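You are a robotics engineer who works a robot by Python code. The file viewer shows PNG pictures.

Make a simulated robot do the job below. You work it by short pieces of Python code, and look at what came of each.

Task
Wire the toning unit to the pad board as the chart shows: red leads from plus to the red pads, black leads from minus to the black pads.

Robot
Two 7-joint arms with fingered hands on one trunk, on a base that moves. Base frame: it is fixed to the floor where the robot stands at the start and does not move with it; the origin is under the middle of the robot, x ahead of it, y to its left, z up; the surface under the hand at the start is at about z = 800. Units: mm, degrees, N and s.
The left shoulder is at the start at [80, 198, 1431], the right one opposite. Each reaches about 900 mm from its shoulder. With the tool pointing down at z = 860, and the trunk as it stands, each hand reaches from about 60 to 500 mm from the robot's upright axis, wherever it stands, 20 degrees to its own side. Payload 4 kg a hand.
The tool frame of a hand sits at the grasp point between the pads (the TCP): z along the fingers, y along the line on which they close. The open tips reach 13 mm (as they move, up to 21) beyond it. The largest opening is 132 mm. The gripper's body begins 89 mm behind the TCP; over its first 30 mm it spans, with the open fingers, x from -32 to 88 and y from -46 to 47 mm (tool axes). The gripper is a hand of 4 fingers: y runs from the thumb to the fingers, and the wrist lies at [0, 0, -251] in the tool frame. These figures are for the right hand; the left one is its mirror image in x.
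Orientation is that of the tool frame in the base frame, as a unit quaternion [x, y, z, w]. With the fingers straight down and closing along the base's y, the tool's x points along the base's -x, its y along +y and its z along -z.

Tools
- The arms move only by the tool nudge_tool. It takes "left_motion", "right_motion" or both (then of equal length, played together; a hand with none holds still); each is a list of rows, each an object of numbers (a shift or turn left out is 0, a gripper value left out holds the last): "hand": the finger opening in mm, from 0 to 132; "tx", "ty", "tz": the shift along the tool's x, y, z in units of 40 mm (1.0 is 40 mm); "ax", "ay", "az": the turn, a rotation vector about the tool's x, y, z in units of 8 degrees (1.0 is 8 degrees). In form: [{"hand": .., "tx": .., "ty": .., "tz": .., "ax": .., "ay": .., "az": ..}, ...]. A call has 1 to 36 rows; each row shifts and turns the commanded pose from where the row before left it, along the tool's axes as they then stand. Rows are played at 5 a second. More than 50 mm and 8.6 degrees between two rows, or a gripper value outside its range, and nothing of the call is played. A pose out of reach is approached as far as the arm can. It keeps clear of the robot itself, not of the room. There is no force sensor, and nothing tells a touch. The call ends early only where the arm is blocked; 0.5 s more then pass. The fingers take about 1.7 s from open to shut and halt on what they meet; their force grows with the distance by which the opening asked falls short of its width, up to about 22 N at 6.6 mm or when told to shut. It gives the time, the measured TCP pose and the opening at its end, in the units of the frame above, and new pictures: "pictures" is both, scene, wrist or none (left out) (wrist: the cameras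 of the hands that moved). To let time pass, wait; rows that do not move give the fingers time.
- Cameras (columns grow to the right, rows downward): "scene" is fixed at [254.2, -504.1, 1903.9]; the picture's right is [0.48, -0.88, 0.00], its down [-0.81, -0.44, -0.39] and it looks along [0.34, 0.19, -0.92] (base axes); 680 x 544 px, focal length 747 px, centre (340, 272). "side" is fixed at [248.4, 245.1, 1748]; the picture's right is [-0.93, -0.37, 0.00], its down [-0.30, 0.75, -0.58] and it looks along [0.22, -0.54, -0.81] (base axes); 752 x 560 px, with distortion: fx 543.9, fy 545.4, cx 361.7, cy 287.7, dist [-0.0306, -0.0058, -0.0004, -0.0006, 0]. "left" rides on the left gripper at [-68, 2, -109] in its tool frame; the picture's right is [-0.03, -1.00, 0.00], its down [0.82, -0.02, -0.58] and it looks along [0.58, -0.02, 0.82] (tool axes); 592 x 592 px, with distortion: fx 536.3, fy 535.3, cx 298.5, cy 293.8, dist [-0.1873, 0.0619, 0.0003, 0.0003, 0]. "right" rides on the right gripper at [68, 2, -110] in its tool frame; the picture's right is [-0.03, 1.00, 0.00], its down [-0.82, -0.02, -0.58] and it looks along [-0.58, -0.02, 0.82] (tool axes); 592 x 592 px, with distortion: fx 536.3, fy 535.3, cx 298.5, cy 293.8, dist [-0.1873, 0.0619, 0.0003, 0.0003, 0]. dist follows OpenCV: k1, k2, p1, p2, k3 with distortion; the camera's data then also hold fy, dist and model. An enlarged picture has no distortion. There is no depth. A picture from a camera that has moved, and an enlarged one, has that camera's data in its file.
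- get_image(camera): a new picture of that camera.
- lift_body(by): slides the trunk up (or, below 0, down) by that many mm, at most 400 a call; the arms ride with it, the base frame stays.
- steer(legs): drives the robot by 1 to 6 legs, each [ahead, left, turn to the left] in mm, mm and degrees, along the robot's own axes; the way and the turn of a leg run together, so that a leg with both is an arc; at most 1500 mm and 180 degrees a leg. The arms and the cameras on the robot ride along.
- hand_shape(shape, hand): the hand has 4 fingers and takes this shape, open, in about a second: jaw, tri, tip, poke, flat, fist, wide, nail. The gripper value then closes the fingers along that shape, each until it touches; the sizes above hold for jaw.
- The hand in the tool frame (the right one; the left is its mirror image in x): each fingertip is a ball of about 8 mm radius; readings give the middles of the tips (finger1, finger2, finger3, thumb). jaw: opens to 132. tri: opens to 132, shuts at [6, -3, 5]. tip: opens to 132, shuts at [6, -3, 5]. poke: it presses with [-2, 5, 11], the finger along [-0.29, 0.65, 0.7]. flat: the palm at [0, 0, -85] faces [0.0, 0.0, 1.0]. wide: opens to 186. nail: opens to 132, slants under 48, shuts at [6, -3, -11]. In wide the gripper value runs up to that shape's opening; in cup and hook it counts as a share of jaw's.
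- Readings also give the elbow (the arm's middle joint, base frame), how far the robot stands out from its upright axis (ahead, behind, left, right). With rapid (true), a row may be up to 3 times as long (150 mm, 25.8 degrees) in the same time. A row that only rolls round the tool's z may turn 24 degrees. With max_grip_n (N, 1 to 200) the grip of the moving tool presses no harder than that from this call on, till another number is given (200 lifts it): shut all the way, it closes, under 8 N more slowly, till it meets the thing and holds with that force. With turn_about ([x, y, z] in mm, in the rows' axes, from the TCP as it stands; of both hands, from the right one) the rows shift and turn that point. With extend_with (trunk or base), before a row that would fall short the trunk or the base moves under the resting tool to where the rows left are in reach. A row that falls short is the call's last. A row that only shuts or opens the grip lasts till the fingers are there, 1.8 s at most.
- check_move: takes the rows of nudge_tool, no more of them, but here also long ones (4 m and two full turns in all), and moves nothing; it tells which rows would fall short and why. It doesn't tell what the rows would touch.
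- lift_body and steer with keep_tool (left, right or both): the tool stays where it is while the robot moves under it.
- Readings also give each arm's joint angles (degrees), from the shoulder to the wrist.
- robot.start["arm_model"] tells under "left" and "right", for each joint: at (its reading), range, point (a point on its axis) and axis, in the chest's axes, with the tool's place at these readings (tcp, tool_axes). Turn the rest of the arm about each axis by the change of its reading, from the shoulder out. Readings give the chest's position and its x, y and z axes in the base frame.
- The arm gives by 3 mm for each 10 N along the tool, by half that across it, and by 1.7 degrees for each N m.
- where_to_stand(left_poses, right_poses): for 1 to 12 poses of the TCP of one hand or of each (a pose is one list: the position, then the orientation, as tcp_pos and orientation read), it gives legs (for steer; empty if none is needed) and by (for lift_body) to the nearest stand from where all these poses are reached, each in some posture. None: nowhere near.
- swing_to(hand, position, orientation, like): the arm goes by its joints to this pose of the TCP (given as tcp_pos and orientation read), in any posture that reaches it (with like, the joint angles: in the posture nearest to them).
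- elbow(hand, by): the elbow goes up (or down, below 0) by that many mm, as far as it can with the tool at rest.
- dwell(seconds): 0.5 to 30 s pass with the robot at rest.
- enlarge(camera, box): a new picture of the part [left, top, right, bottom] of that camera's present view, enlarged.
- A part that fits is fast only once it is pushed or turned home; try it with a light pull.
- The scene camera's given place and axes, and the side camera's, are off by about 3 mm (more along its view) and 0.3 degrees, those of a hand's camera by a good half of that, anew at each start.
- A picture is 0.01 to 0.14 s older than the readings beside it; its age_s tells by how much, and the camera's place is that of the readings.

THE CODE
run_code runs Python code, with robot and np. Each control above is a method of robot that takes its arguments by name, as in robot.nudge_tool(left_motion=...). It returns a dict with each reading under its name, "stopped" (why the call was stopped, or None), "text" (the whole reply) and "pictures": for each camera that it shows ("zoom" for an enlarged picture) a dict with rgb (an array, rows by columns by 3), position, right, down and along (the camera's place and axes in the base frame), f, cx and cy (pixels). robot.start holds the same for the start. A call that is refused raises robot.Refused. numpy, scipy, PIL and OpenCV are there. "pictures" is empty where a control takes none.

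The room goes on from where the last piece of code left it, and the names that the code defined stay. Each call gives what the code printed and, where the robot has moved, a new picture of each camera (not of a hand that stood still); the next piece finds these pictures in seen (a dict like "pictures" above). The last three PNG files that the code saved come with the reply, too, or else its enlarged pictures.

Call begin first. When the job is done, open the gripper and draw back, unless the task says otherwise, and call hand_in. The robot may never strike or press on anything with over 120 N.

Request:
begin()

```text
The code runs in /workdir/runs/start0.
t: 0.0
left_tcp_pos: [523.7, -79.3, 1033.0]
left_orientation: [0.0, 1.0, 0.001, -0.001]
left_width: 131.9
left_shape: jaw
left_fingertips: [[-18.3, 74.5, 4.9], [18.3, 73.8, 4.9], [17.9, -74.5, 5.2], [-17.7, -74.0, 4.9]]
left_joint angles: [-32.0, 41.4, -8.7, 83.9, 111.2, 158.0, -126.8]
left_elbow: [276.8, 73.7, 1182.8]
right_tcp_pos: [272.2, -416.6, 1034.5]
right_orientation: [0.0, 1.0, 0.001, -0.001]
right_width: 131.8
right_shape: jaw
right_fingertips: [[18.3, 73.8, 4.8], [-17.9, 73.2, 4.3], [-17.9, -74.9, 4.7], [17.8, -73.7, 4.6]]
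right_joint angles: [48.9, -42.7, 72.8, 86.9, 109.7, 159.7, -29.3]
right_elbow: [82.2, -200.1, 1178.6]
trunk travel left (down, up): [-840.0, 0.0]
robot x, y, heading: [-2.4, -4.6, 0.1]
stands out: [619.0, 275.0, 290.0, 500.0]
chest position: [3.1, -1.4, 1430.8]
chest axes: [[1.0, 0.0, -0.0018], [0.0, 1.0, 0.0012], [0.0018, -0.0012, 1.0]]
at 0 s; pictures: scene, right, left, side
```

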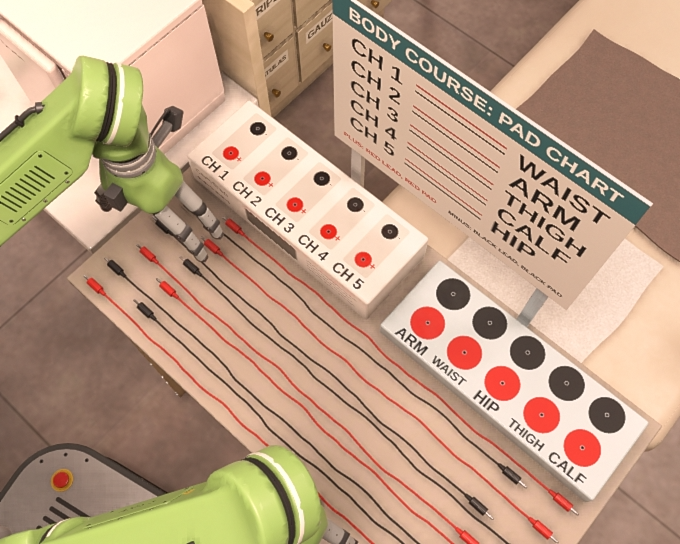

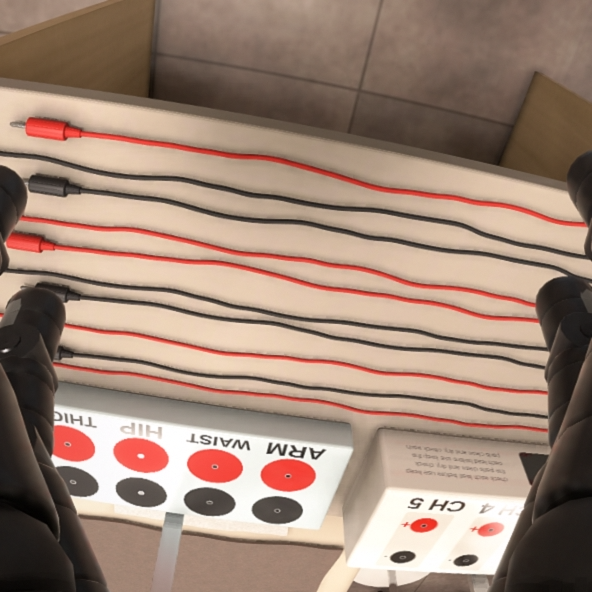

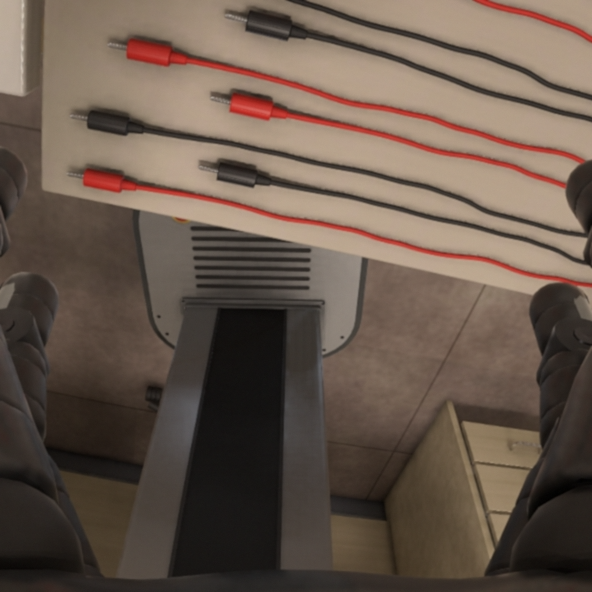

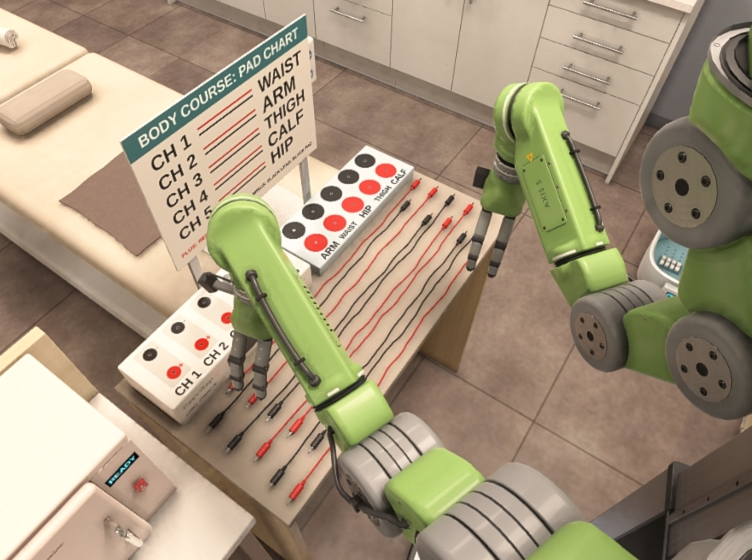

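```python
from PIL import Image
import json
print(robot.start.keys())
print(robot.start['arm_model'])
for c,p in robot.start['pictures'].items():
    print(c,{k:v for k,v in p.items() if k!='rgb'})
r=robot.enlarge(camera='scene',box=[320,0,680,300]); Image.fromarray(r['pictures']['zoom']['rgb']).save('a.png')
print({k:v for k,v in r['pictures']['zoom'].items() if k!='rgb'}, r['pictures']['zoom']['rgb'].shape)
r=robot.enlarge(camera='scene',box=[170,90,450,330]); Image.fromarray(r['pictures']['zoom']['rgb']).save('b.png')
r=robot.enlarge(camera='scene',box=[370,250,680,544]); Image.fromarray(r['pictures']['zoom']['rgb']).save('c.png')
```

```text
dict_keys(['stopped', 'text', 't', 'left_tcp_pos', 'left_orientation', 'left_width', 'left_shape', 'left_fingertips', 'left_joint angles', 'left_elbow', 'right_tcp_pos', 'right_orientation', 'right_width', 'right_shape', 'right_fingertips', 'right_joint angles', 'right_elbow', 'trunk travel left (down, up)', 'robot x, y, heading', 'stands out', 'chest position', 'chest axes', 'pictures', 'arm_model'])
{'left': {'at': [-32.02, 41.37, -8.74, 83.86, 111.19, 158.04, -126.78], 'range': [[-107.0, 107.0], [-66.0, 124.0], [-26.0, 95.0], [2.0, 147.0], [-164.0, 164.0], [-164.0, 164.0], [-172.0, 172.0]], 'point': [[77.3, 199.4, 100.1], [77.4, 199.3, 0.0], [171.8, 140.3, -125.8], [274.5, 76.0, -247.5], [362.2, 21.2, -236.0], [519.4, -77.2, -143.0], [519.6, -77.3, -213.0]], 'axis': [[-0.0018, 0.0012, 1.0], [-0.5303, -0.8478, 0.0001], [-0.5303, -0.8478, 0.0001], [-0.5303, -0.8478, 0.0001], [-0.758, 0.474, -0.448], [-0.5199, 0.6943, 0.4977], [-0.0027, 0.0015, 1.0]], 'slides': [False, False, False, False, False, False, False], 'tcp': [520.1, -77.6, -394.4], 'tool_axes': [[-1.0, 0.0, -0.0027], [0.0, 1.0, -0.0015], [0.0027, -0.0015, -1.0]]}, 'right':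 {'at': [48.94, -42.65, 72.78, 86.87, 109.7, 159.72, -29.25], 'range': [[-107.0, 107.0], [-66.0, 124.0], [-26.0, 95.0], [2.0, 147.0], [-164.0, 164.0], [-164.0, 164.0], [-172.0, 172.0]], 'point': [[77.3, -195.7, 100.6], [77.4, -195.8, 0.5], [2.9, -110.1, -123.2], [79.0, -197.4, -250.2], [146.9, -275.3, -237.7], [268.1, -414.6, -143.1], [268.3, -414.7, -213.1]], 'axis': [[0.0018, -0.0012, -1.0], [-0.754, -0.6569, -0.0006], [-0.754, -0.6569, -0.0006], [-0.754, -0.6569, -0.0006], [0.5845, -0.6713, 0.4558], [0.7569, -0.4239, -0.4975], [0.0027, -0.0016, -1.0]], 'slides': [False, False, False, False, False, False, False], 'tcp': [268.8, -415.0, -394.5], 'tool_axes': [[-1.0, 0.0001, -0.0027], [0.0001, 1.0, -0.0015], [0.0027, -0.0016, -1.0]]}}
scene {'position': array([ 254.2, -504.1, 1903.9]), 'right': array([ 0.4825, -0.8759,  0.    ]), 'down': array([-0.8074, -0.4448, -0.3877]), 'along': array([ 0.3396,  0.1871, -0.9218]), 'f': 747.3, 'cx': 340.0, 'cy': 272.0, 'age_s': 0.066}
right {'position': array([ 203.3, -415.9, 1142.9]), 'right': array([2.530e-02, 9.997e-01, 9.000e-04]), 'down': array([ 0.817 , -0.0212,  0.5764]), 'along': array([ 0.5762, -0.0138, -0.8172]), 'f': 536.3, 'cx': 298.5, 'cy': 293.8, 'fy': 535.3, 'dist': array([-0.1873,  0.0619,  0.0003,  0.0003,  0.    ]), 'model': 'radial', 'age_s': 0.048}
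left {'position': array([ 591.8,  -78.1, 1142.9]), 'right': array([ 0.0252, -0.9997, -0.002 ]), 'down': array([-0.816 , -0.0217,  0.5776]), 'along': array([-0.5775, -0.0129, -0.8163]), 'f': 536.3, 'cx': 298.5, 'cy': 293.8, 'fy': 535.3, 'dist': array([-0.1873,  0.0619,  0.0003,  0.0003,  0.    ]), 'model': 'radial', 'age_s': 0.026}
side {'position': array([ 248.4,  245.1, 1748. ]), 'right': array([-0.9271, -0.3748,  0.    ]), 'down': array([-0.3044,  0.753 , -0.5834]), 'along': array([ 0.2186, -0.5409, -0.8122]), 'f': 543.9, 'cx': 361.7, 'cy': 287.7, 'fy': 545.4, 'dist': array([-0.0306, -0.0058, -0.0004, -0.0006,  0.    ]), 'model': 'radial', 'age_s': 0.058}
{'position': array([ 254.2, -504.1, 1903.9]), 'right': array([ 0.4825, -0.8759,  0.    ]), 'down': array([-0.8074, -0.4448, -0.3877]), 'along': array([ 0.3396,  0.1871, -0.9218]), 'f': 1355.1, 'cx': 63.5, 'cy': 493.2, 'age_s': 0.066} (544, 680, 3)
at 0 s; pictures: a.png, b.png, c.png
```

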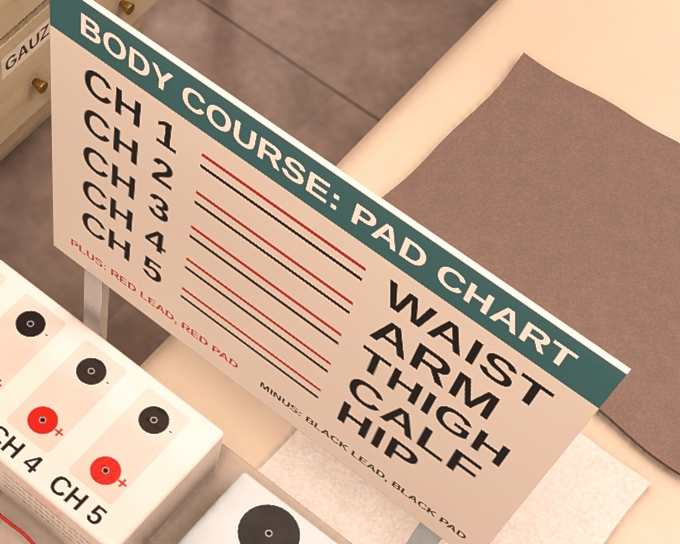

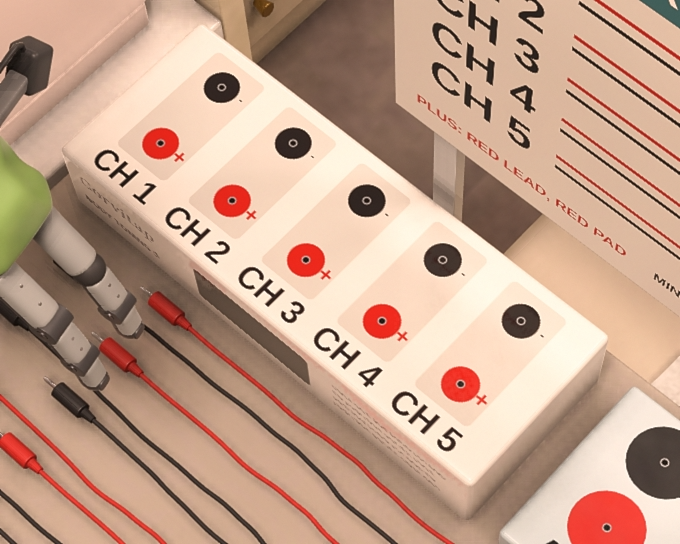

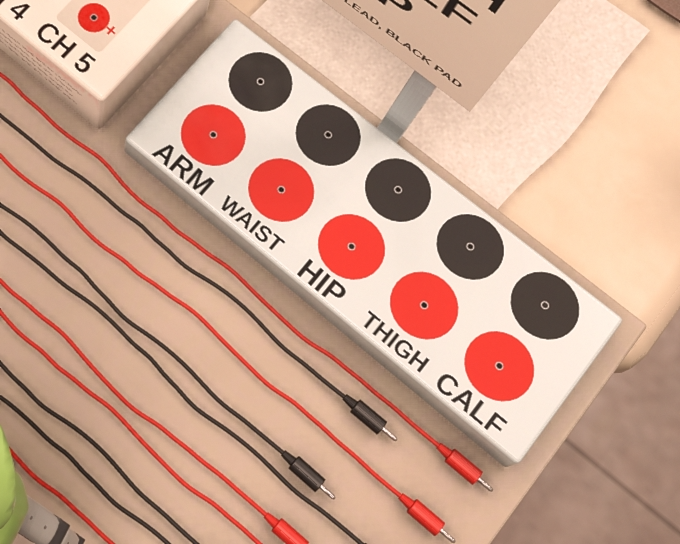

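```python
import time
r=robot.enlarge(camera='right',box=[370,410,570,592]); Image.fromarray(r['pictures']['zoom']['rgb']).rotate(180).save('a.png')
r=robot.enlarge(camera='left',box=[50,0,330,220]); Image.fromarray(r['pictures']['zoom']['rgb']).save('b.png')
r=robot.enlarge(camera='side',box=[110,0,340,290]); Image.fromarray(r['pictures']['zoom']['rgb']).save('c.png')
```

```text
at 0 s; pictures: a.png, b.png, c.png
```

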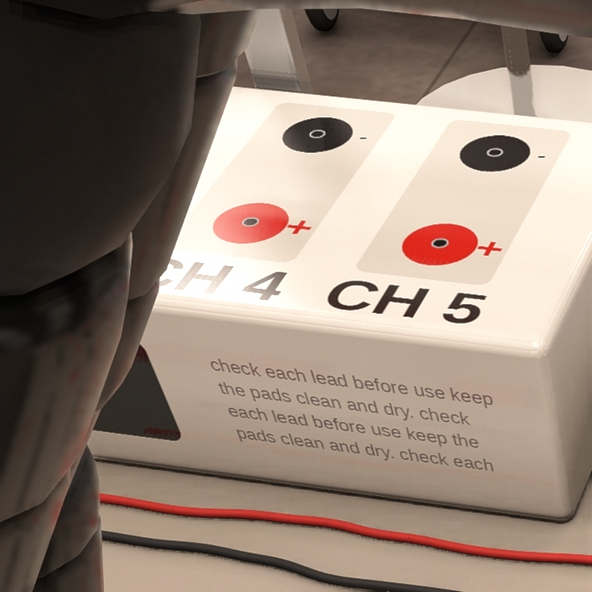

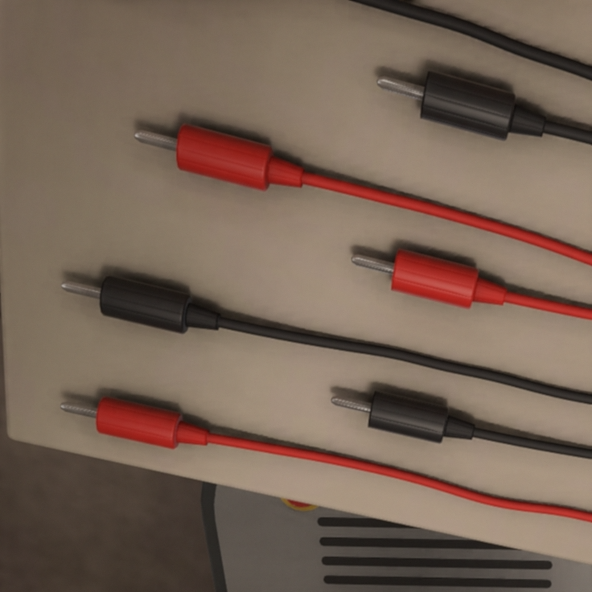

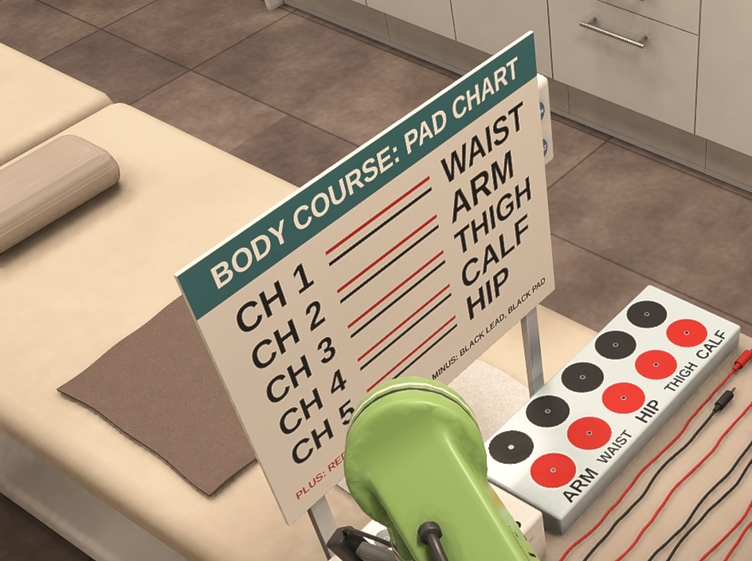

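```python
import cv2
from scipy.spatial.transform import Rotation as Rot
np.set_printoptions(precision=1,suppress=True,linewidth=160)
def ray(p,uv):
    uv=np.array(uv,float)
    fx=p['f'];fy=p.get('fy',fx)
    if p.get('dist') is not None:
        K=np.array([[fx,0,p['cx']],[0,fy,p['cy']],[0,0,1]])
        n=cv2.undistortPointsIter(uv.reshape(1,1,2),K,np.array(p['dist'],float),None,None,(3,100,1e-9)).ravel()
    else: n=np.array([(uv[0]-p['cx'])/fx,(uv[1]-p['cy'])/fy])
    d=p['right']*n[0]+p['down']*n[1]+p['along']
    return np.array(p['position'],float),d/np.linalg.norm(d)
def proj(p,X):
    X=np.array(X,float)-p['position']
    x=X@p['right'];y=X@p['down'];z=X@p['along']
    x=x/z;y=y/z
    fx=p['f'];fy=p.get('fy',fx)
    if p.get('dist') is not None:
        k1,k2,p1,p2,k3=p['dist'];r2=x*x+y*y;s=1+k1*r2+k2*r2**2+k3*r2**3
        x,y=x*s+2*p1*x*y+p2*(r2+2*x*x),y*s+p1*(r2+2*y*y)+2*p2*x*y
    return np.stack([fx*x+p['cx'],fy*y+p['cy']],-1)
def onz(p,uv,z):
    o,d=ray(p,uv);return o+d*(z-o[2])/d[2]
def tri(*pairs):
    A=np.zeros((3,3));b=np.zeros(3);rs=[]
    for p,uv in pairs:
        o,d=ray(p,uv);M=np.eye(3)-np.outer(d,d);A+=M;b+=M@o;rs.append((o,M))
    X=np.linalg.solve(A,b)
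    return X,np.array([np.linalg.norm(M@(X-o)) for o,M in rs])
S=robot.start['pictures']
sc,sd,L0,R0=S['scene'],S['side'],S['left'],S['right']
print('CH1+',tri((sc,(231,153)),(sd,(174,372))))
print('CH1-',tri((sc,(258,129)),(sd,(150,355))))
print('CH2+',tri((sc,(262,179)),(sd,(201,344))))
print('CH5+',tri((sc,(363,259)),(R0,(424,526))))
print('CH5-',tri((sc,(390,232)),(R0,(403,557))))
print('ARM r',tri((sc,(428,323)),(sd,(316,243)),(R0,(288,475))))
print('ARM b',tri((sc,(453,294)),(sd,(294,230)),(R0,(277,510))))
print('CALF r',tri((sc,(582,448)),(sd,(385,171))))
print('CALF b',tri((sc,(607,414)),(sd,(364,161))))
print('plug near red',tri((sc,(94,284)),(sd,(297,491)),(L0,(103,180))))
print('plug near blk',tri((sc,(116,268)),(sd,(279,475)),(L0,(108,122))))
print('plug far red',tri((sc,(564,503)),(sd,(415,185))))
print('chart TL',tri((sc,(346,-15)),(sd,(121,142))))
print('chart TR',tri((sc,(653,204)),(sd,(305,15))))
print('chart BL',tri((sc,(335,135)),(sd,(177,271))))
print('chart BR',tri((sc,(572,309)),(sd,(316,153))))
for uv in [(66,265),(85,250),(655,420),(577,544)]: print('table',onz(sc,uv,800))
for uv in [(291,528),(117,385),(506,226)]: print('table',onz(sd,uv,800))
```

```text
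CH1+ (array([730. , -41.1, 869.9]), array([2.2, 2.2]))
CH1- (array([791.4, -54.5, 867.7]), array([1.9, 1.9]))
CH2+ (array([ 714.3, -109.1,  869.8]), array([1.1, 1.1]))
CH5+ (array([ 669.6, -311.1,  871.3]), array([3.5, 3.5]))
CH5- (array([ 729.6, -325.5,  871.3]), array([4.1, 4.1]))
ARM r (array([ 637.5, -440.4,  830.4]), array([4.2, 3.1, 3.7]))
ARM b (array([ 697.7, -454.1,  832.2]), array([3.6, 2.6, 3.7]))
CALF r (array([ 577.3, -718.1,  826.9]), array([1.8, 1.8]))
CALF b (array([ 639.1, -731.4,  828.1]), array([2.4, 2.4]))
plug near red (array([448.3,  50.2, 809.1]), array([4.3, 3.7, 2.2]))
plug near blk (array([488.5,  38.3, 808.1]), array([4.9, 3.5, 4.6]))
plug far red (array([ 501.4, -730.5,  796.4]), array([2.2, 2.2]))
chart TL (array([ 809.7, -204.6, 1239.5]), array([4.9, 4.9]))
chart TR (array([ 705.2, -607.2, 1248.3]), array([3.2, 3.2]))
chart BL (array([ 798.3, -195.4,  946.4]), array([1., 1.]))
chart BR (array([ 714.8, -615.6,  924. ]), array([6.7, 6.7]))
table [458.9 112.  800. ]
table [495.2 101.1 800. ]
table [ 677.7 -802.8  800. ]
table [ 460.6 -766.4  800. ]
table [429.6 105.5 800. ]
table [851.9   1.4 800. ]
table [ 256.6 -677.5  800. ]
at 0 s; pictures: none, as the robot has not moved
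```

```python
def show(r,h):
    print(r['t'],r['stopped'],r[h+'_tcp_pos'],r[h+'_width'],r[h+'_fingertips'])
ims=[]
for shp in ['tri','tip','nail']:
    r=robot.hand_shape(shape=shp,hand='right');print(shp);show(r,'right')
    for w in [60,40,25,15,0]:
        r=robot.nudge_tool(right_motion=[{'hand':w}],pictures='wrist' if w==15 else 'none');show(r,'right')
        if w==15:
            a=r['pictures']['right']['rgb']
            z=robot.enlarge(camera='side',box=[440,160,540,290])['pictures']['zoom']['rgb']
            ims.append((a,z))
W=Image.new('RGB',(592*3,592+560))
for i,(a,z) in enumerate(ims):
    W.paste(Image.fromarray(a),(592*i,0));W.paste(Image.fromarray(z).crop((80,0,672,560)),(592*i,592))
W.save('a.png')
```

```text
tri
0.9 None [271.9, -416.6, 1034.8] 131.8 [[18.3, 73.8, 4.8], [-17.9, 73.2, 4.3], [-17.9, -74.9, 4.7], [17.8, -73.7, 4.6]]
3.6 None [270.5, -416.2, 1034.3] 59.6 [[18.3, 38.1, 4.7], [-17.6, 37.3, 5.0], [-17.8, -38.1, 4.5], [17.6, -37.3, 5.7]]
5.0 None [271.0, -416.4, 1034.4] 38.5 [[17.8, 26.1, 4.6], [-17.8, 25.7, 5.1], [-18.3, -25.6, 4.8], [18.2, -26.7, 5.1]]
6.0 None [271.0, -416.4, 1034.4] 23.4 [[17.6, 15.6, 3.7], [-17.1, 16.0, 3.8], [-18.0, -16.2, 3.7], [18.2, -16.4, 4.3]]
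6.8 None [271.0, -416.4, 1034.4] 14.5 [[18.3, 12.8, 3.5], [-18.2, 12.7, 4.7], [-18.2, -13.4, 3.3], [17.9, -13.5, 4.4]]
7.8 None [271.0, -416.4, 1034.4] 0.2 [[18.1, 5.0, 4.8], [-17.8, 4.9, 5.9], [-17.9, -5.6, 4.8], [18.0, -5.8, 4.6]]
tip
8.8 None [271.0, -416.4, 1034.5] 122.9 [[17.1, 71.8, 5.8], [-18.0, 68.4, 7.0], [-18.0, -69.1, 7.0], [17.8, -70.2, 7.5]]
10.9 None [271.0, -416.4, 1034.4] 59.5 [[18.0, 37.9, 5.7], [-18.0, 36.8, 4.5], [-17.7, -37.2, 5.1], [17.4, -38.0, 5.6]]
12.1 None [271.0, -416.4, 1034.4] 38.9 [[18.1, 26.7, 5.2], [-18.1, 26.9, 5.4], [-17.9, -27.2, 4.9], [18.0, -26.7, 4.0]]
13.1 None [271.0, -416.4, 1034.4] 23.4 [[18.2, 16.0, 3.8], [-18.0, 17.1, 4.1], [-18.1, -16.3, 3.8], [18.3, -18.2, 5.3]]
14.1 None [271.0, -416.4, 1034.4] 15.6 [[17.2, 14.2, 5.5], [-18.1, 14.3, 5.6], [-17.9, -15.4, 5.5], [17.6, -14.9, 4.8]]
15.3 None [271.0, -416.4, 1034.4] 0.0 [[18.6, 4.4, 4.1], [-17.9, 5.6, 3.7], [-18.0, -5.4, 4.4], [18.0, -4.9, 5.1]]
nail
16.2 None [271.0, -416.4, 1034.5] 124.2 [[19.1, 69.1, 6.6], [-18.5, 70.0, 6.9], [-17.6, -68.5, 6.4], [18.2, -71.0, 7.3]]
18.2 None [271.0, -416.4, 1034.4] 59.6 [[19.0, 31.2, -4.3], [-18.1, 31.0, -4.1], [-18.4, -31.0, -3.7], [18.6, -33.8, -1.8]]
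19.6 None [271.0, -416.4, 1034.4] 40.6 [[17.8, 27.3, -10.3], [-17.8, 28.4, -10.7], [-17.9, -28.2, -10.8], [18.0, -28.4, -11.2]]
20.9 None [271.0, -416.4, 1034.4] 23.7 [[18.6, 18.1, -12.8], [-17.6, 17.4, -10.5], [-18.1, -18.3, -10.6], [17.8, -20.2, -12.4]]
22.1 None [271.0, -416.4, 1034.4] 13.9 [[17.6, 13.6, -12.3], [-17.5, 13.8, -10.6], [-17.5, -14.5, -10.3], [17.9, -14.8, -10.9]]
23.1 None [271.0, -416.4, 1034.4] 0.0 [[18.3, 5.2, -11.6], [-18.6, 5.4, -11.1], [-17.5, -5.0, -10.7], [18.4, -5.8, -11.5]]
at 23 s; pictures: scene, right, side, a.png
```

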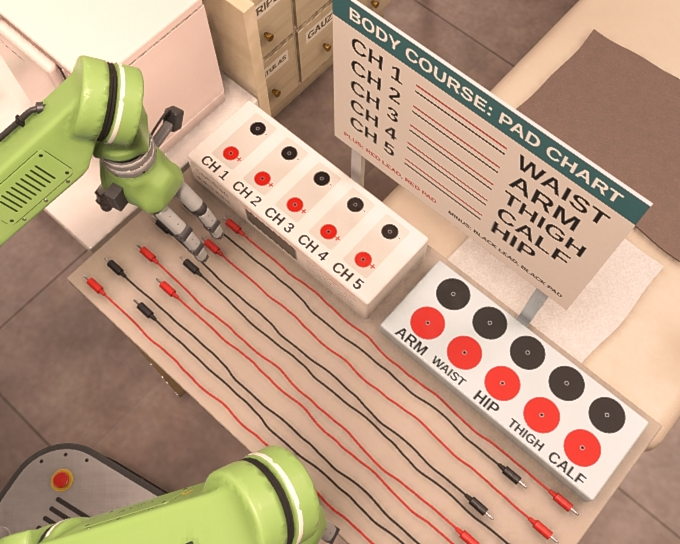

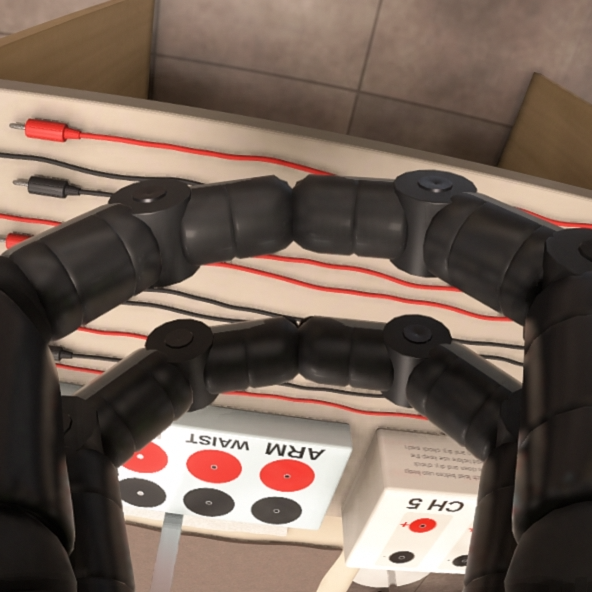

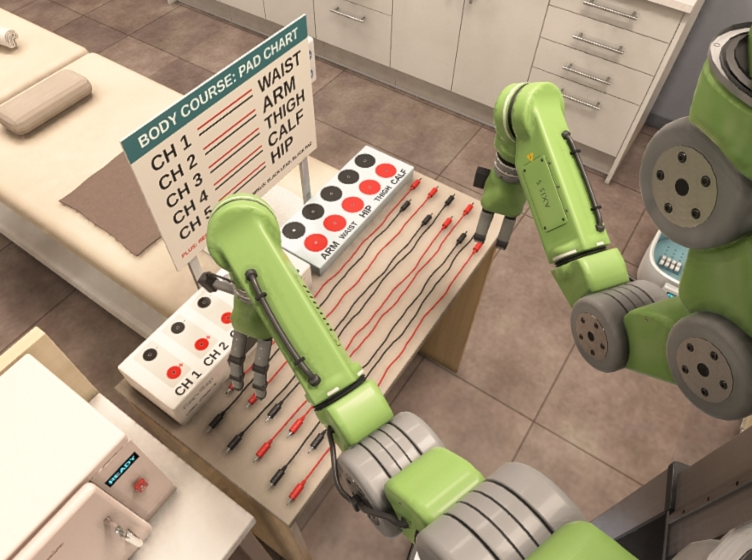

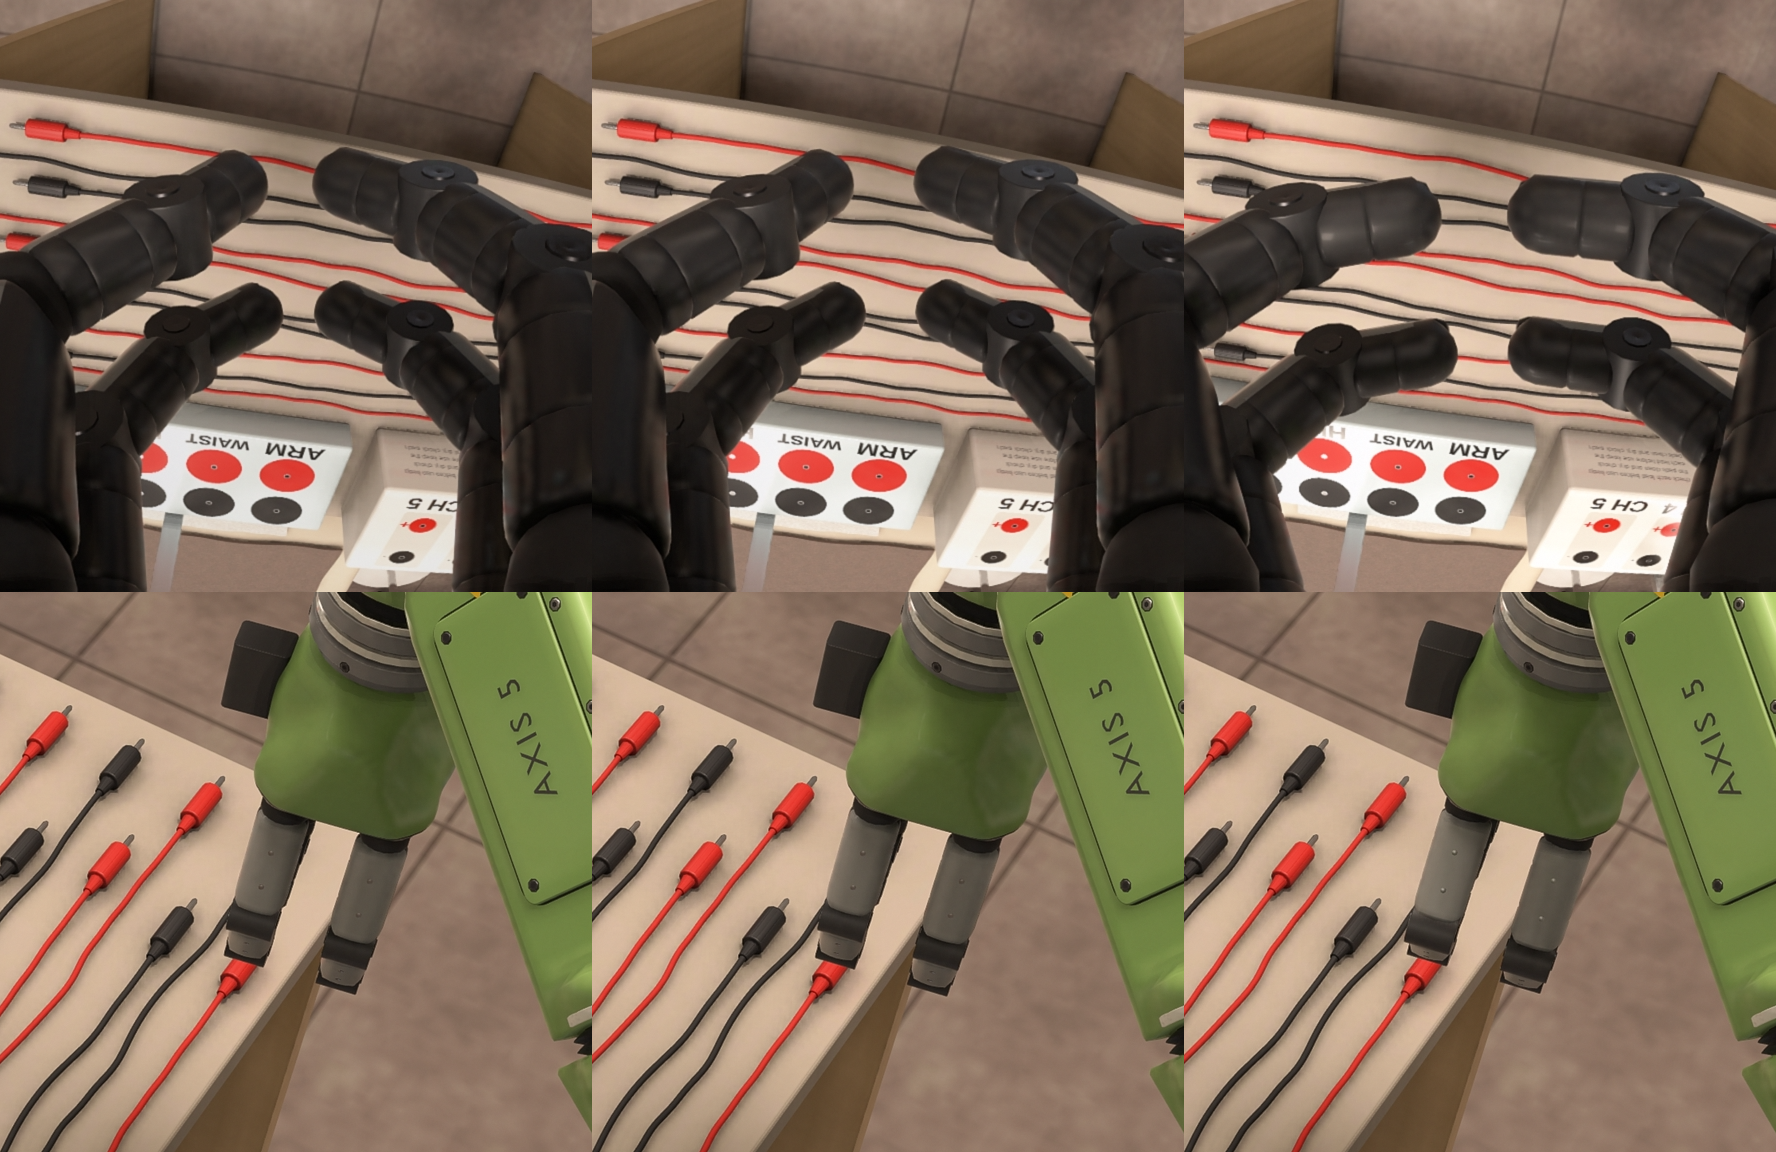

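```python
ims=[]
r=robot.hand_shape(shape='jaw',hand='right');show(r,'right')
for w in [40,25,20,15,8,0]:
    r=robot.nudge_tool(right_motion=[{'hand':w}],pictures='wrist' if w in(25,15,8) else 'none');show(r,'right')
    if w in (25,15,8): ims.append(r['pictures']['right']['rgb'])
Image.fromarray(np.hstack(ims)).save('a.png')
r=robot.enlarge(camera='left',box=[100,0,210,110]); zl=r['pictures']['zoom'];Image.fromarray(zl['rgb']).save('b.png')
r=robot.enlarge(camera='side',box=[190,370,350,510]); zs=r['pictures']['zoom'];Image.fromarray(zs['rgb']).save('c.png')
print(r['text'])
```

```text
24.1 None [271.0, -416.4, 1034.5] 123.9 [[17.8, 69.9, 5.8], [-17.6, 69.9, 6.0], [-18.5, -69.8, 6.3], [17.4, -71.8, 6.2]]
26.5 None [271.0, -416.4, 1034.4] 40.7 [[18.3, 26.6, 5.7], [-18.2, 26.3, 5.4], [-18.6, -26.8, 5.1], [18.2, -27.6, 5.0]]
27.8 None [271.0, -416.4, 1034.4] 24.2 [[18.4, 20.6, 3.8], [-17.5, 19.7, 5.5], [-18.6, -19.6, 5.4], [18.3, -19.8, 5.6]]
28.6 None [271.0, -416.4, 1034.4] 19.8 [[17.5, 16.1, 3.7], [-17.4, 16.1, 4.9], [-18.3, -16.4, 5.3], [17.7, -16.9, 4.9]]
29.5 None [271.0, -416.4, 1034.4] 14.5 [[18.1, 15.1, 5.4], [-18.6, 15.0, 4.5], [-17.8, -14.2, 6.1], [18.1, -15.0, 4.5]]
30.6 None [271.0, -416.4, 1034.4] 8.2 [[17.9, 10.4, 3.9], [-17.7, 10.9, 3.9], [-17.6, -9.9, 3.3], [18.2, -11.3, 5.1]]
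31.5 None [271.0, -416.4, 1034.4] 0.0 [[17.8, 4.5, 3.4], [-18.1, 5.4, 4.1], [-18.0, -5.5, 3.8], [18.7, -5.1, 3.8]]
3.96 times; it has an f, cx and cy of its own
at 32 s; pictures: scene, side, a.png, b.png, c.png
```

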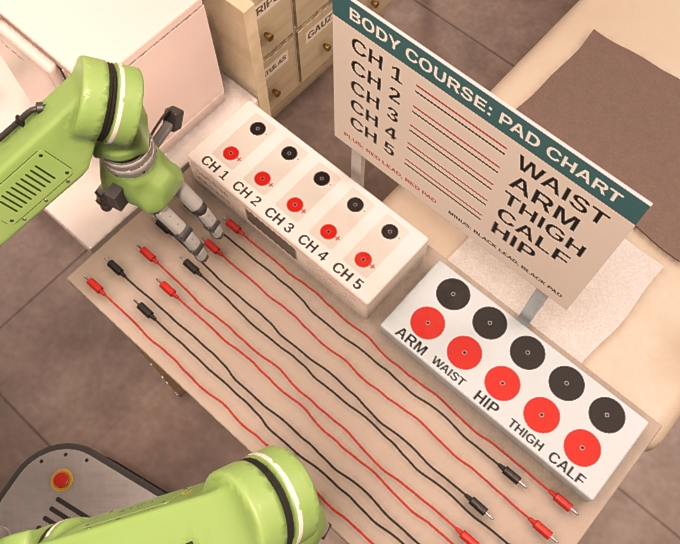

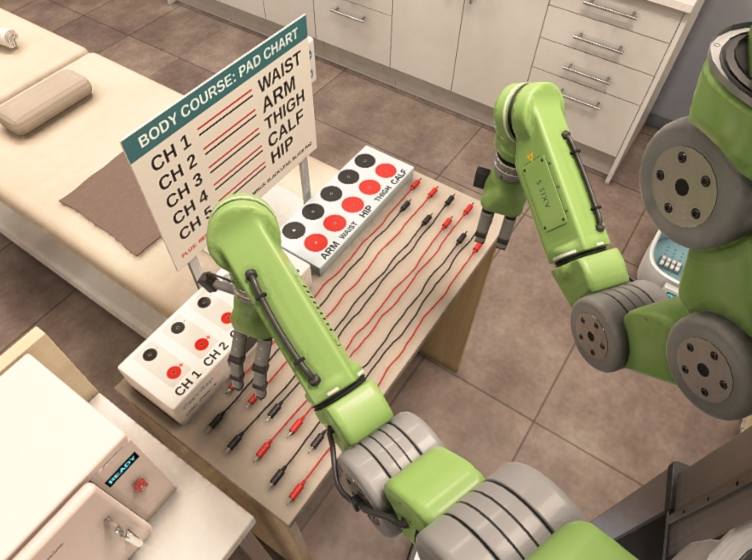

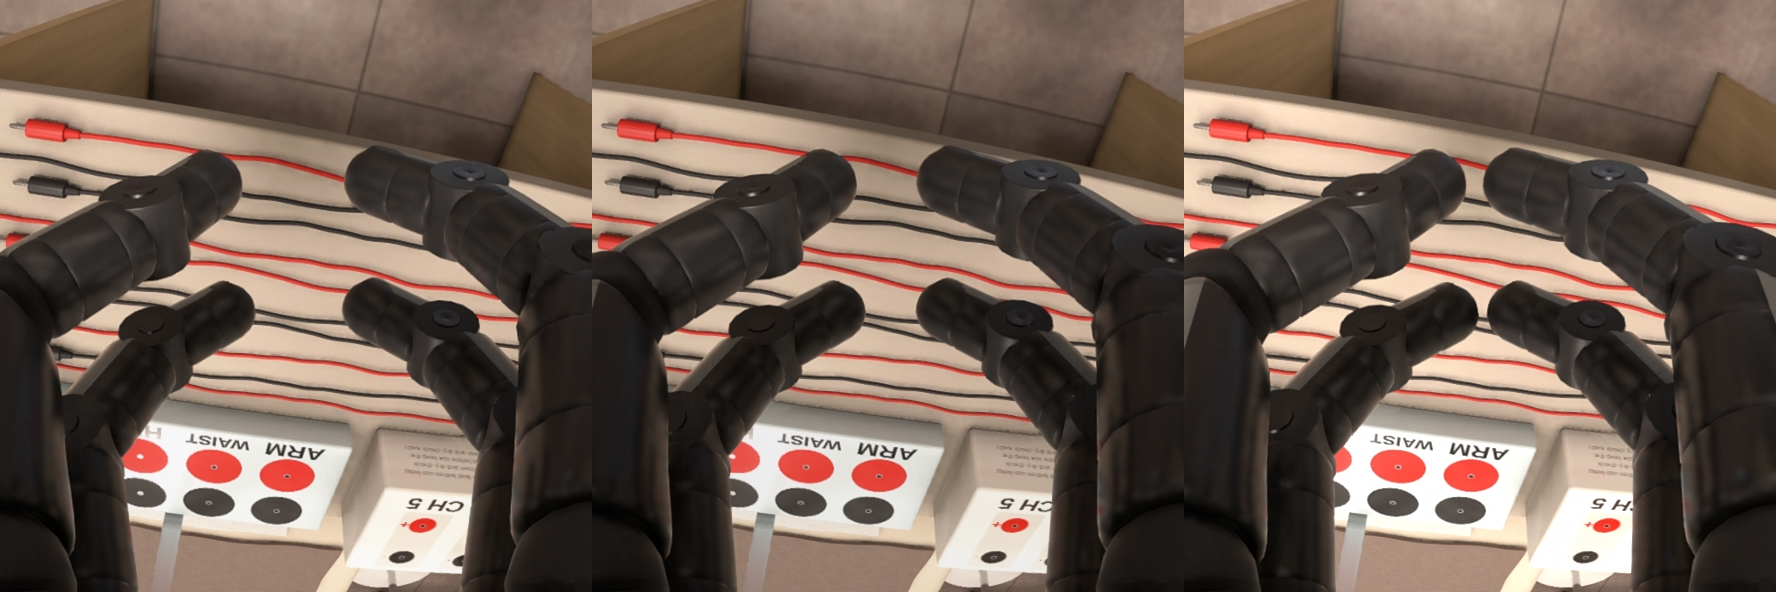

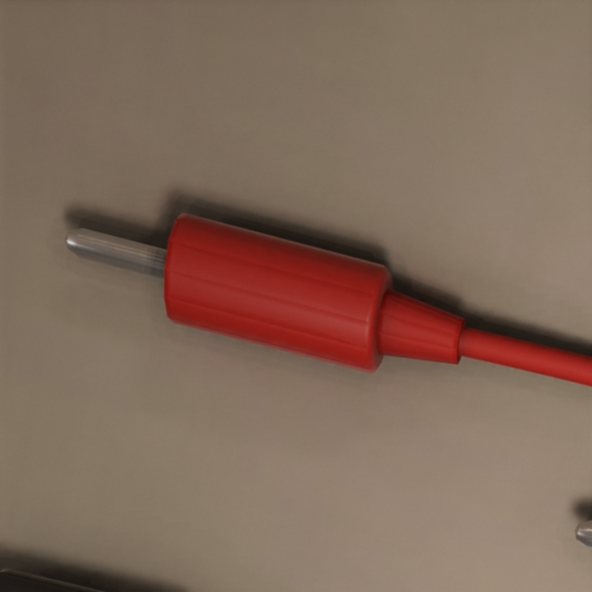

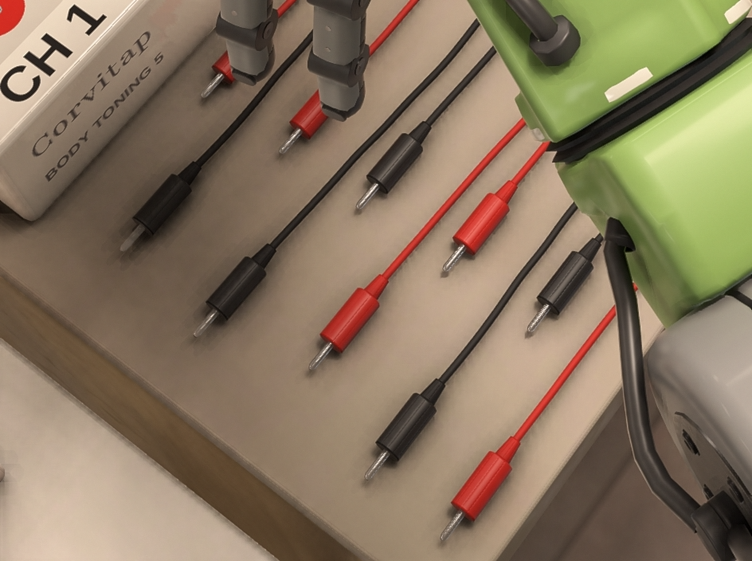

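```python
for n,uv in dict(tip=(66,240),face=(168,266),rear=(384,320),rel=(462,341),e1=(290,238),e2=(268,346),p1=(125,238),p2=(119,267),c1=(540,341),c2=(535,372)).items():
    print(n,onz(zl,uv,807))
P=lambda uv:onz(zl,uv,807)
print('pin',np.linalg.norm(P((66,240))-P((168,266))),'body',np.linalg.norm(P((168,266))-P((384,320))),'relief',np.linalg.norm(P((462,341))-P((384,320))))
def angw(p,a,b,X):
    o,d1=ray(p,a);_,d2=ray(p,b);return np.arccos(d1@d2)*np.linalg.norm(X-o)
print('dia',angw(zl,(290,238),(268,346),P((279,292))),'pin dia',angw(zl,(125,238),(119,267),P((122,250))),'cable',angw(zl,(540,341),(535,372),P((540,350))))
AM=robot.start['arm_model']
def fk(h,q,allp=False):
    m=AM[h];R=np.eye(3);t=np.zeros(3);pts=[];axs=[]
    for i in range(7):
        a=np.array(m['axis'][i]);a=a/np.linalg.norm(a);p=np.array(m['point'][i])
        pts.append(R@p+t);axs.append(R@a)
        Ri=Rot.from_rotvec(a*np.radians(q[i]-m['at'][i])).as_matrix()
        t=R@(p-Ri@p)+t;R=R@Ri
    pos=R@np.array(m['tcp'])+t;Rt=R@np.array(m['tool_axes']).T
    return (pos,Rt,np.array(pts),np.array(axs)) if allp else (pos,Rt)
for h in ['left','right']:
    p,R,pts,axs=fk(h,AM[h]['at'],True);print(h,p,np.linalg.norm(np.diff(pts,axis=0),axis=1))
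    print(fk(h,[0]*7,True))
r=robot.get_image(camera='side');print(r['text'],r.keys())
r=robot.dwell(seconds=0.5);print(r['text'])
```

```text
tip [537.   37.3 807. ]
face [534.3  25.  807. ]
rear [528.7  -1.6 807. ]
rel [526.5 -11.3 807. ]
e1 [537.9   9.1 807. ]
e2 [525.2  13.7 807. ]
p1 [537.4  29.8 807. ]
p2 [534.   31.2 807. ]
c1 [526.7 -21.3 807. ]
c2 [523.  -20.4 807. ]
pin 12.604970104258566 body 27.148361350216906 relief 9.98063359621758
dia 13.088174071785842 pin dia 3.4954665713114923 cable 3.753199060108839
left [ 520.1  -77.6 -394.4] [100.1 168.  171.7 104.1 207.5  70. ]
(array([  78.9,  198.2, -892.4]), array([[ 0.,  1.,  0.],
       [ 1., -0., -0.],
       [-0.,  0., -1.]]), array([[  77.3,  199.4,  100.1],
       [  77.4,  199.3,    0. ],
       [  77.7,  199.1, -168. ],
       [ 114.1,  198.8, -335.8],
       [  78.2,  198.8, -433.5],
       [  78.5,  198.5, -641. ],
       [  78.6,  198.4, -711. ]]), array([[-0. ,  0. ,  1. ],
       [-0. , -1. ,  0. ],
       [-0. , -1. ,  0. ],
       [-0. , -1. ,  0. ],
       [-0. ,  0. ,  1. ],
       [-0. , -0.9,  0.5],
       [-0. ,  0. ,  1. ]]))
right [ 268.8 -415.  -394.5] [100.1 167.9 171.9 104.1 207.5  70. ]
(array([  79.1, -196.8, -892. ]), array([[ 0.,  1.,  0.],
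       [ 1., -0., -0.],
       [-0.,  0., -1.]]), array([[  77.3, -195.7,  100.6],
       [  77.4, -195.9,    0.5],
       [  77.7, -196. , -167.4],
       [ 114. , -196.3, -335.4],
       [  78.2, -196.3, -433.1],
       [  78.6, -196.5, -640.6],
       [  78.8, -196.6, -710.6]]), array([[ 0. , -0. , -1. ],
       [ 0. , -1. ,  0. ],
       [ 0. , -1. ,  0. ],
       [ 0. , -1. ,  0. ],
       [ 0. , -0. , -1. ],
       [ 0. , -0.9, -0.5],
       [ 0. , -0. , -1. ]]))
taken dict_keys(['stopped', 'text', 'taken', 'pictures'])
t: 32.0
left_tcp_pos: [524.0, -79.5, 1033.1]
left_orientation: [0.0, 1.0, 0.001, -0.001]
left_width: 131.9
left_shape: jaw
left_fingertips: [[-18.3, 74.5, 4.9], [18.3, 73.8, 4.9], [17.9, -74.5, 5.2], [-17.7, -74.0, 4.9]]
left_joint angles: [-32.0, 41.5, -8.7, 83.7, 111.2, 158.0, -126.8]
left_elbow: [276.0, 74.1, 1185.0]
right_tcp_pos: [271.0, -416.4, 1034.4]
right_orientation: [0.0, 1.0, 0.001, -0.002]
right_width: 0.0
right_shape: jaw
right_fingertips: [[17.8, 4.5, 3.4], [-18.1, 5.4, 4.1], [-18.0, -5.5, 3.8], [18.7, -5.1, 3.8]]
right_joint angles: [49.0, -43.1, 73.2, 86.8, 109.5, 159.9, -29.5]
right_elbow: [81.1, -199.0, 1180.4]
trunk travel left (down, up): [-840.0, 0.0]
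robot x, y, heading: [-2.4, -4.6, 0.1]
stands out: [619.0, 275.0, 290.0, 475.0]
chest position: [3.1, -1.4, 1430.8]
chest axes: [[1.0, 0.0, -0.0018], [0.0, 1.0, 0.0012], [0.0018, -0.0012, 1.0]]
at 32 s; pictures: scene, side
```

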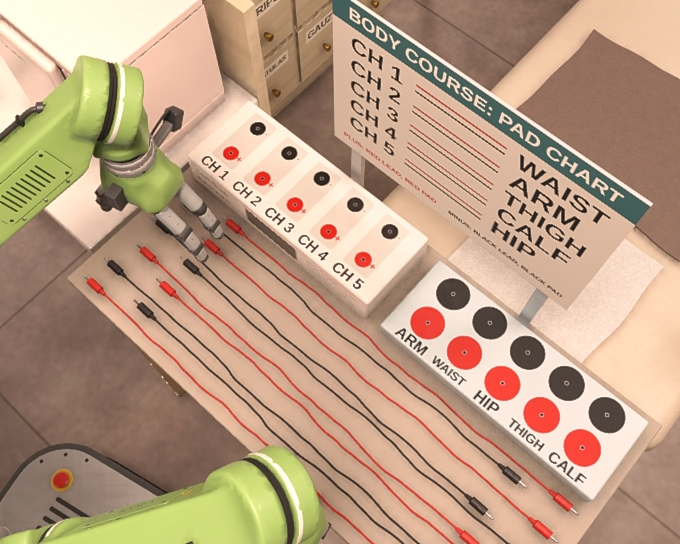

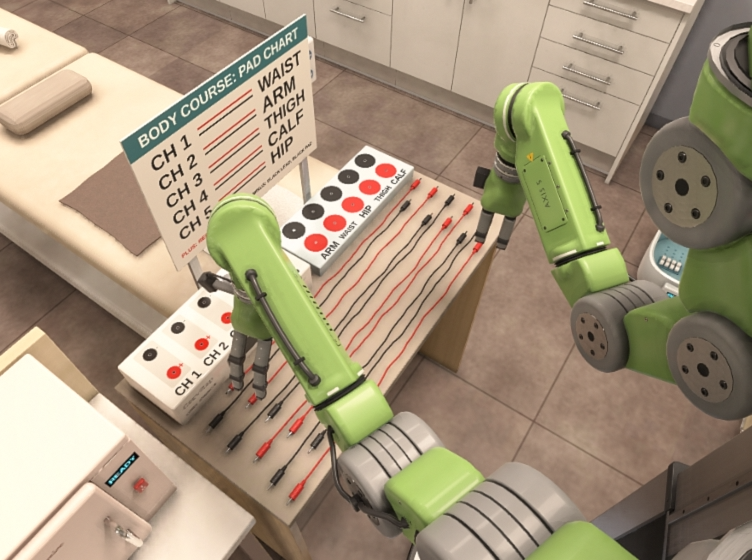

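```python
r=robot.enlarge(camera='side',box=[420,100,752,420]); Image.fromarray(r['pictures']['zoom']['rgb']).save('a.png')
r=robot.enlarge(camera='scene',box=[0,330,270,544]); Image.fromarray(r['pictures']['zoom']['rgb']).save('b.png')
for uv in [(655,265),(640,275),(660,235),(605,180),(460,372),(420,352),(530,150)]: print(uv,onz(sd,uv,0),onz(sd,uv,250))
for uv in [(62,480),(60,443),(110,452),(0,505),(160,492)]: print(uv,onz(sc,uv,200),onz(sc,uv,300))
print('white corner',tri((sc,(88,250)),(sd,(255,521))))
for uv in [(152,97),(512,160),(540,72)]: print(uv,onz(R0,uv,0))
```

```text
(655, 265) [ -359.5 -1478.5     0. ] [ -272.5 -1232.    250. ]
(640, 275) [ -305.9 -1401.3     0. ] [ -226.6 -1165.8   250. ]
(660, 235) [ -367.1 -1657.9     0. ] [ -279.  -1385.7   250. ]
(605, 180) [ -100.9 -1914.1    -0. ] [  -50.9 -1605.2   250. ]
(460, 372) [ 255.2 -708.     0. ] [ 254.2 -571.7  250. ]
(420, 352) [ 413.4 -731.5    0. ] [ 389.8 -591.8  250. ]
(530, 150) [  267.8 -1988.3     0. ] [  265.  -1668.9   250. ]
(62, 480) [147.3 139.8 200. ] [153.5 102.  300. ]
(60, 443) [210.5 193.1 200. ] [213.  152.2 300. ]
(110, 452) [248.5  82.6 200. ] [248.9  48.1 300. ]
(0, 505) [ 39.  226.2 200. ] [ 51.7 183.4 300. ]
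(160, 492) [230.7 -64.7 200. ] [232.  -90.5 300. ]
white corner (array([501.2, 113.9, 767.4]), array([3.4, 3.4]))
(152, 97) [ 485.2 -735.3    0. ]
(512, 160) [644.8  64.8   0. ]
(540, 72) [442.4  94.3   0. ]
at 32 s; pictures: a.png, b.png
```

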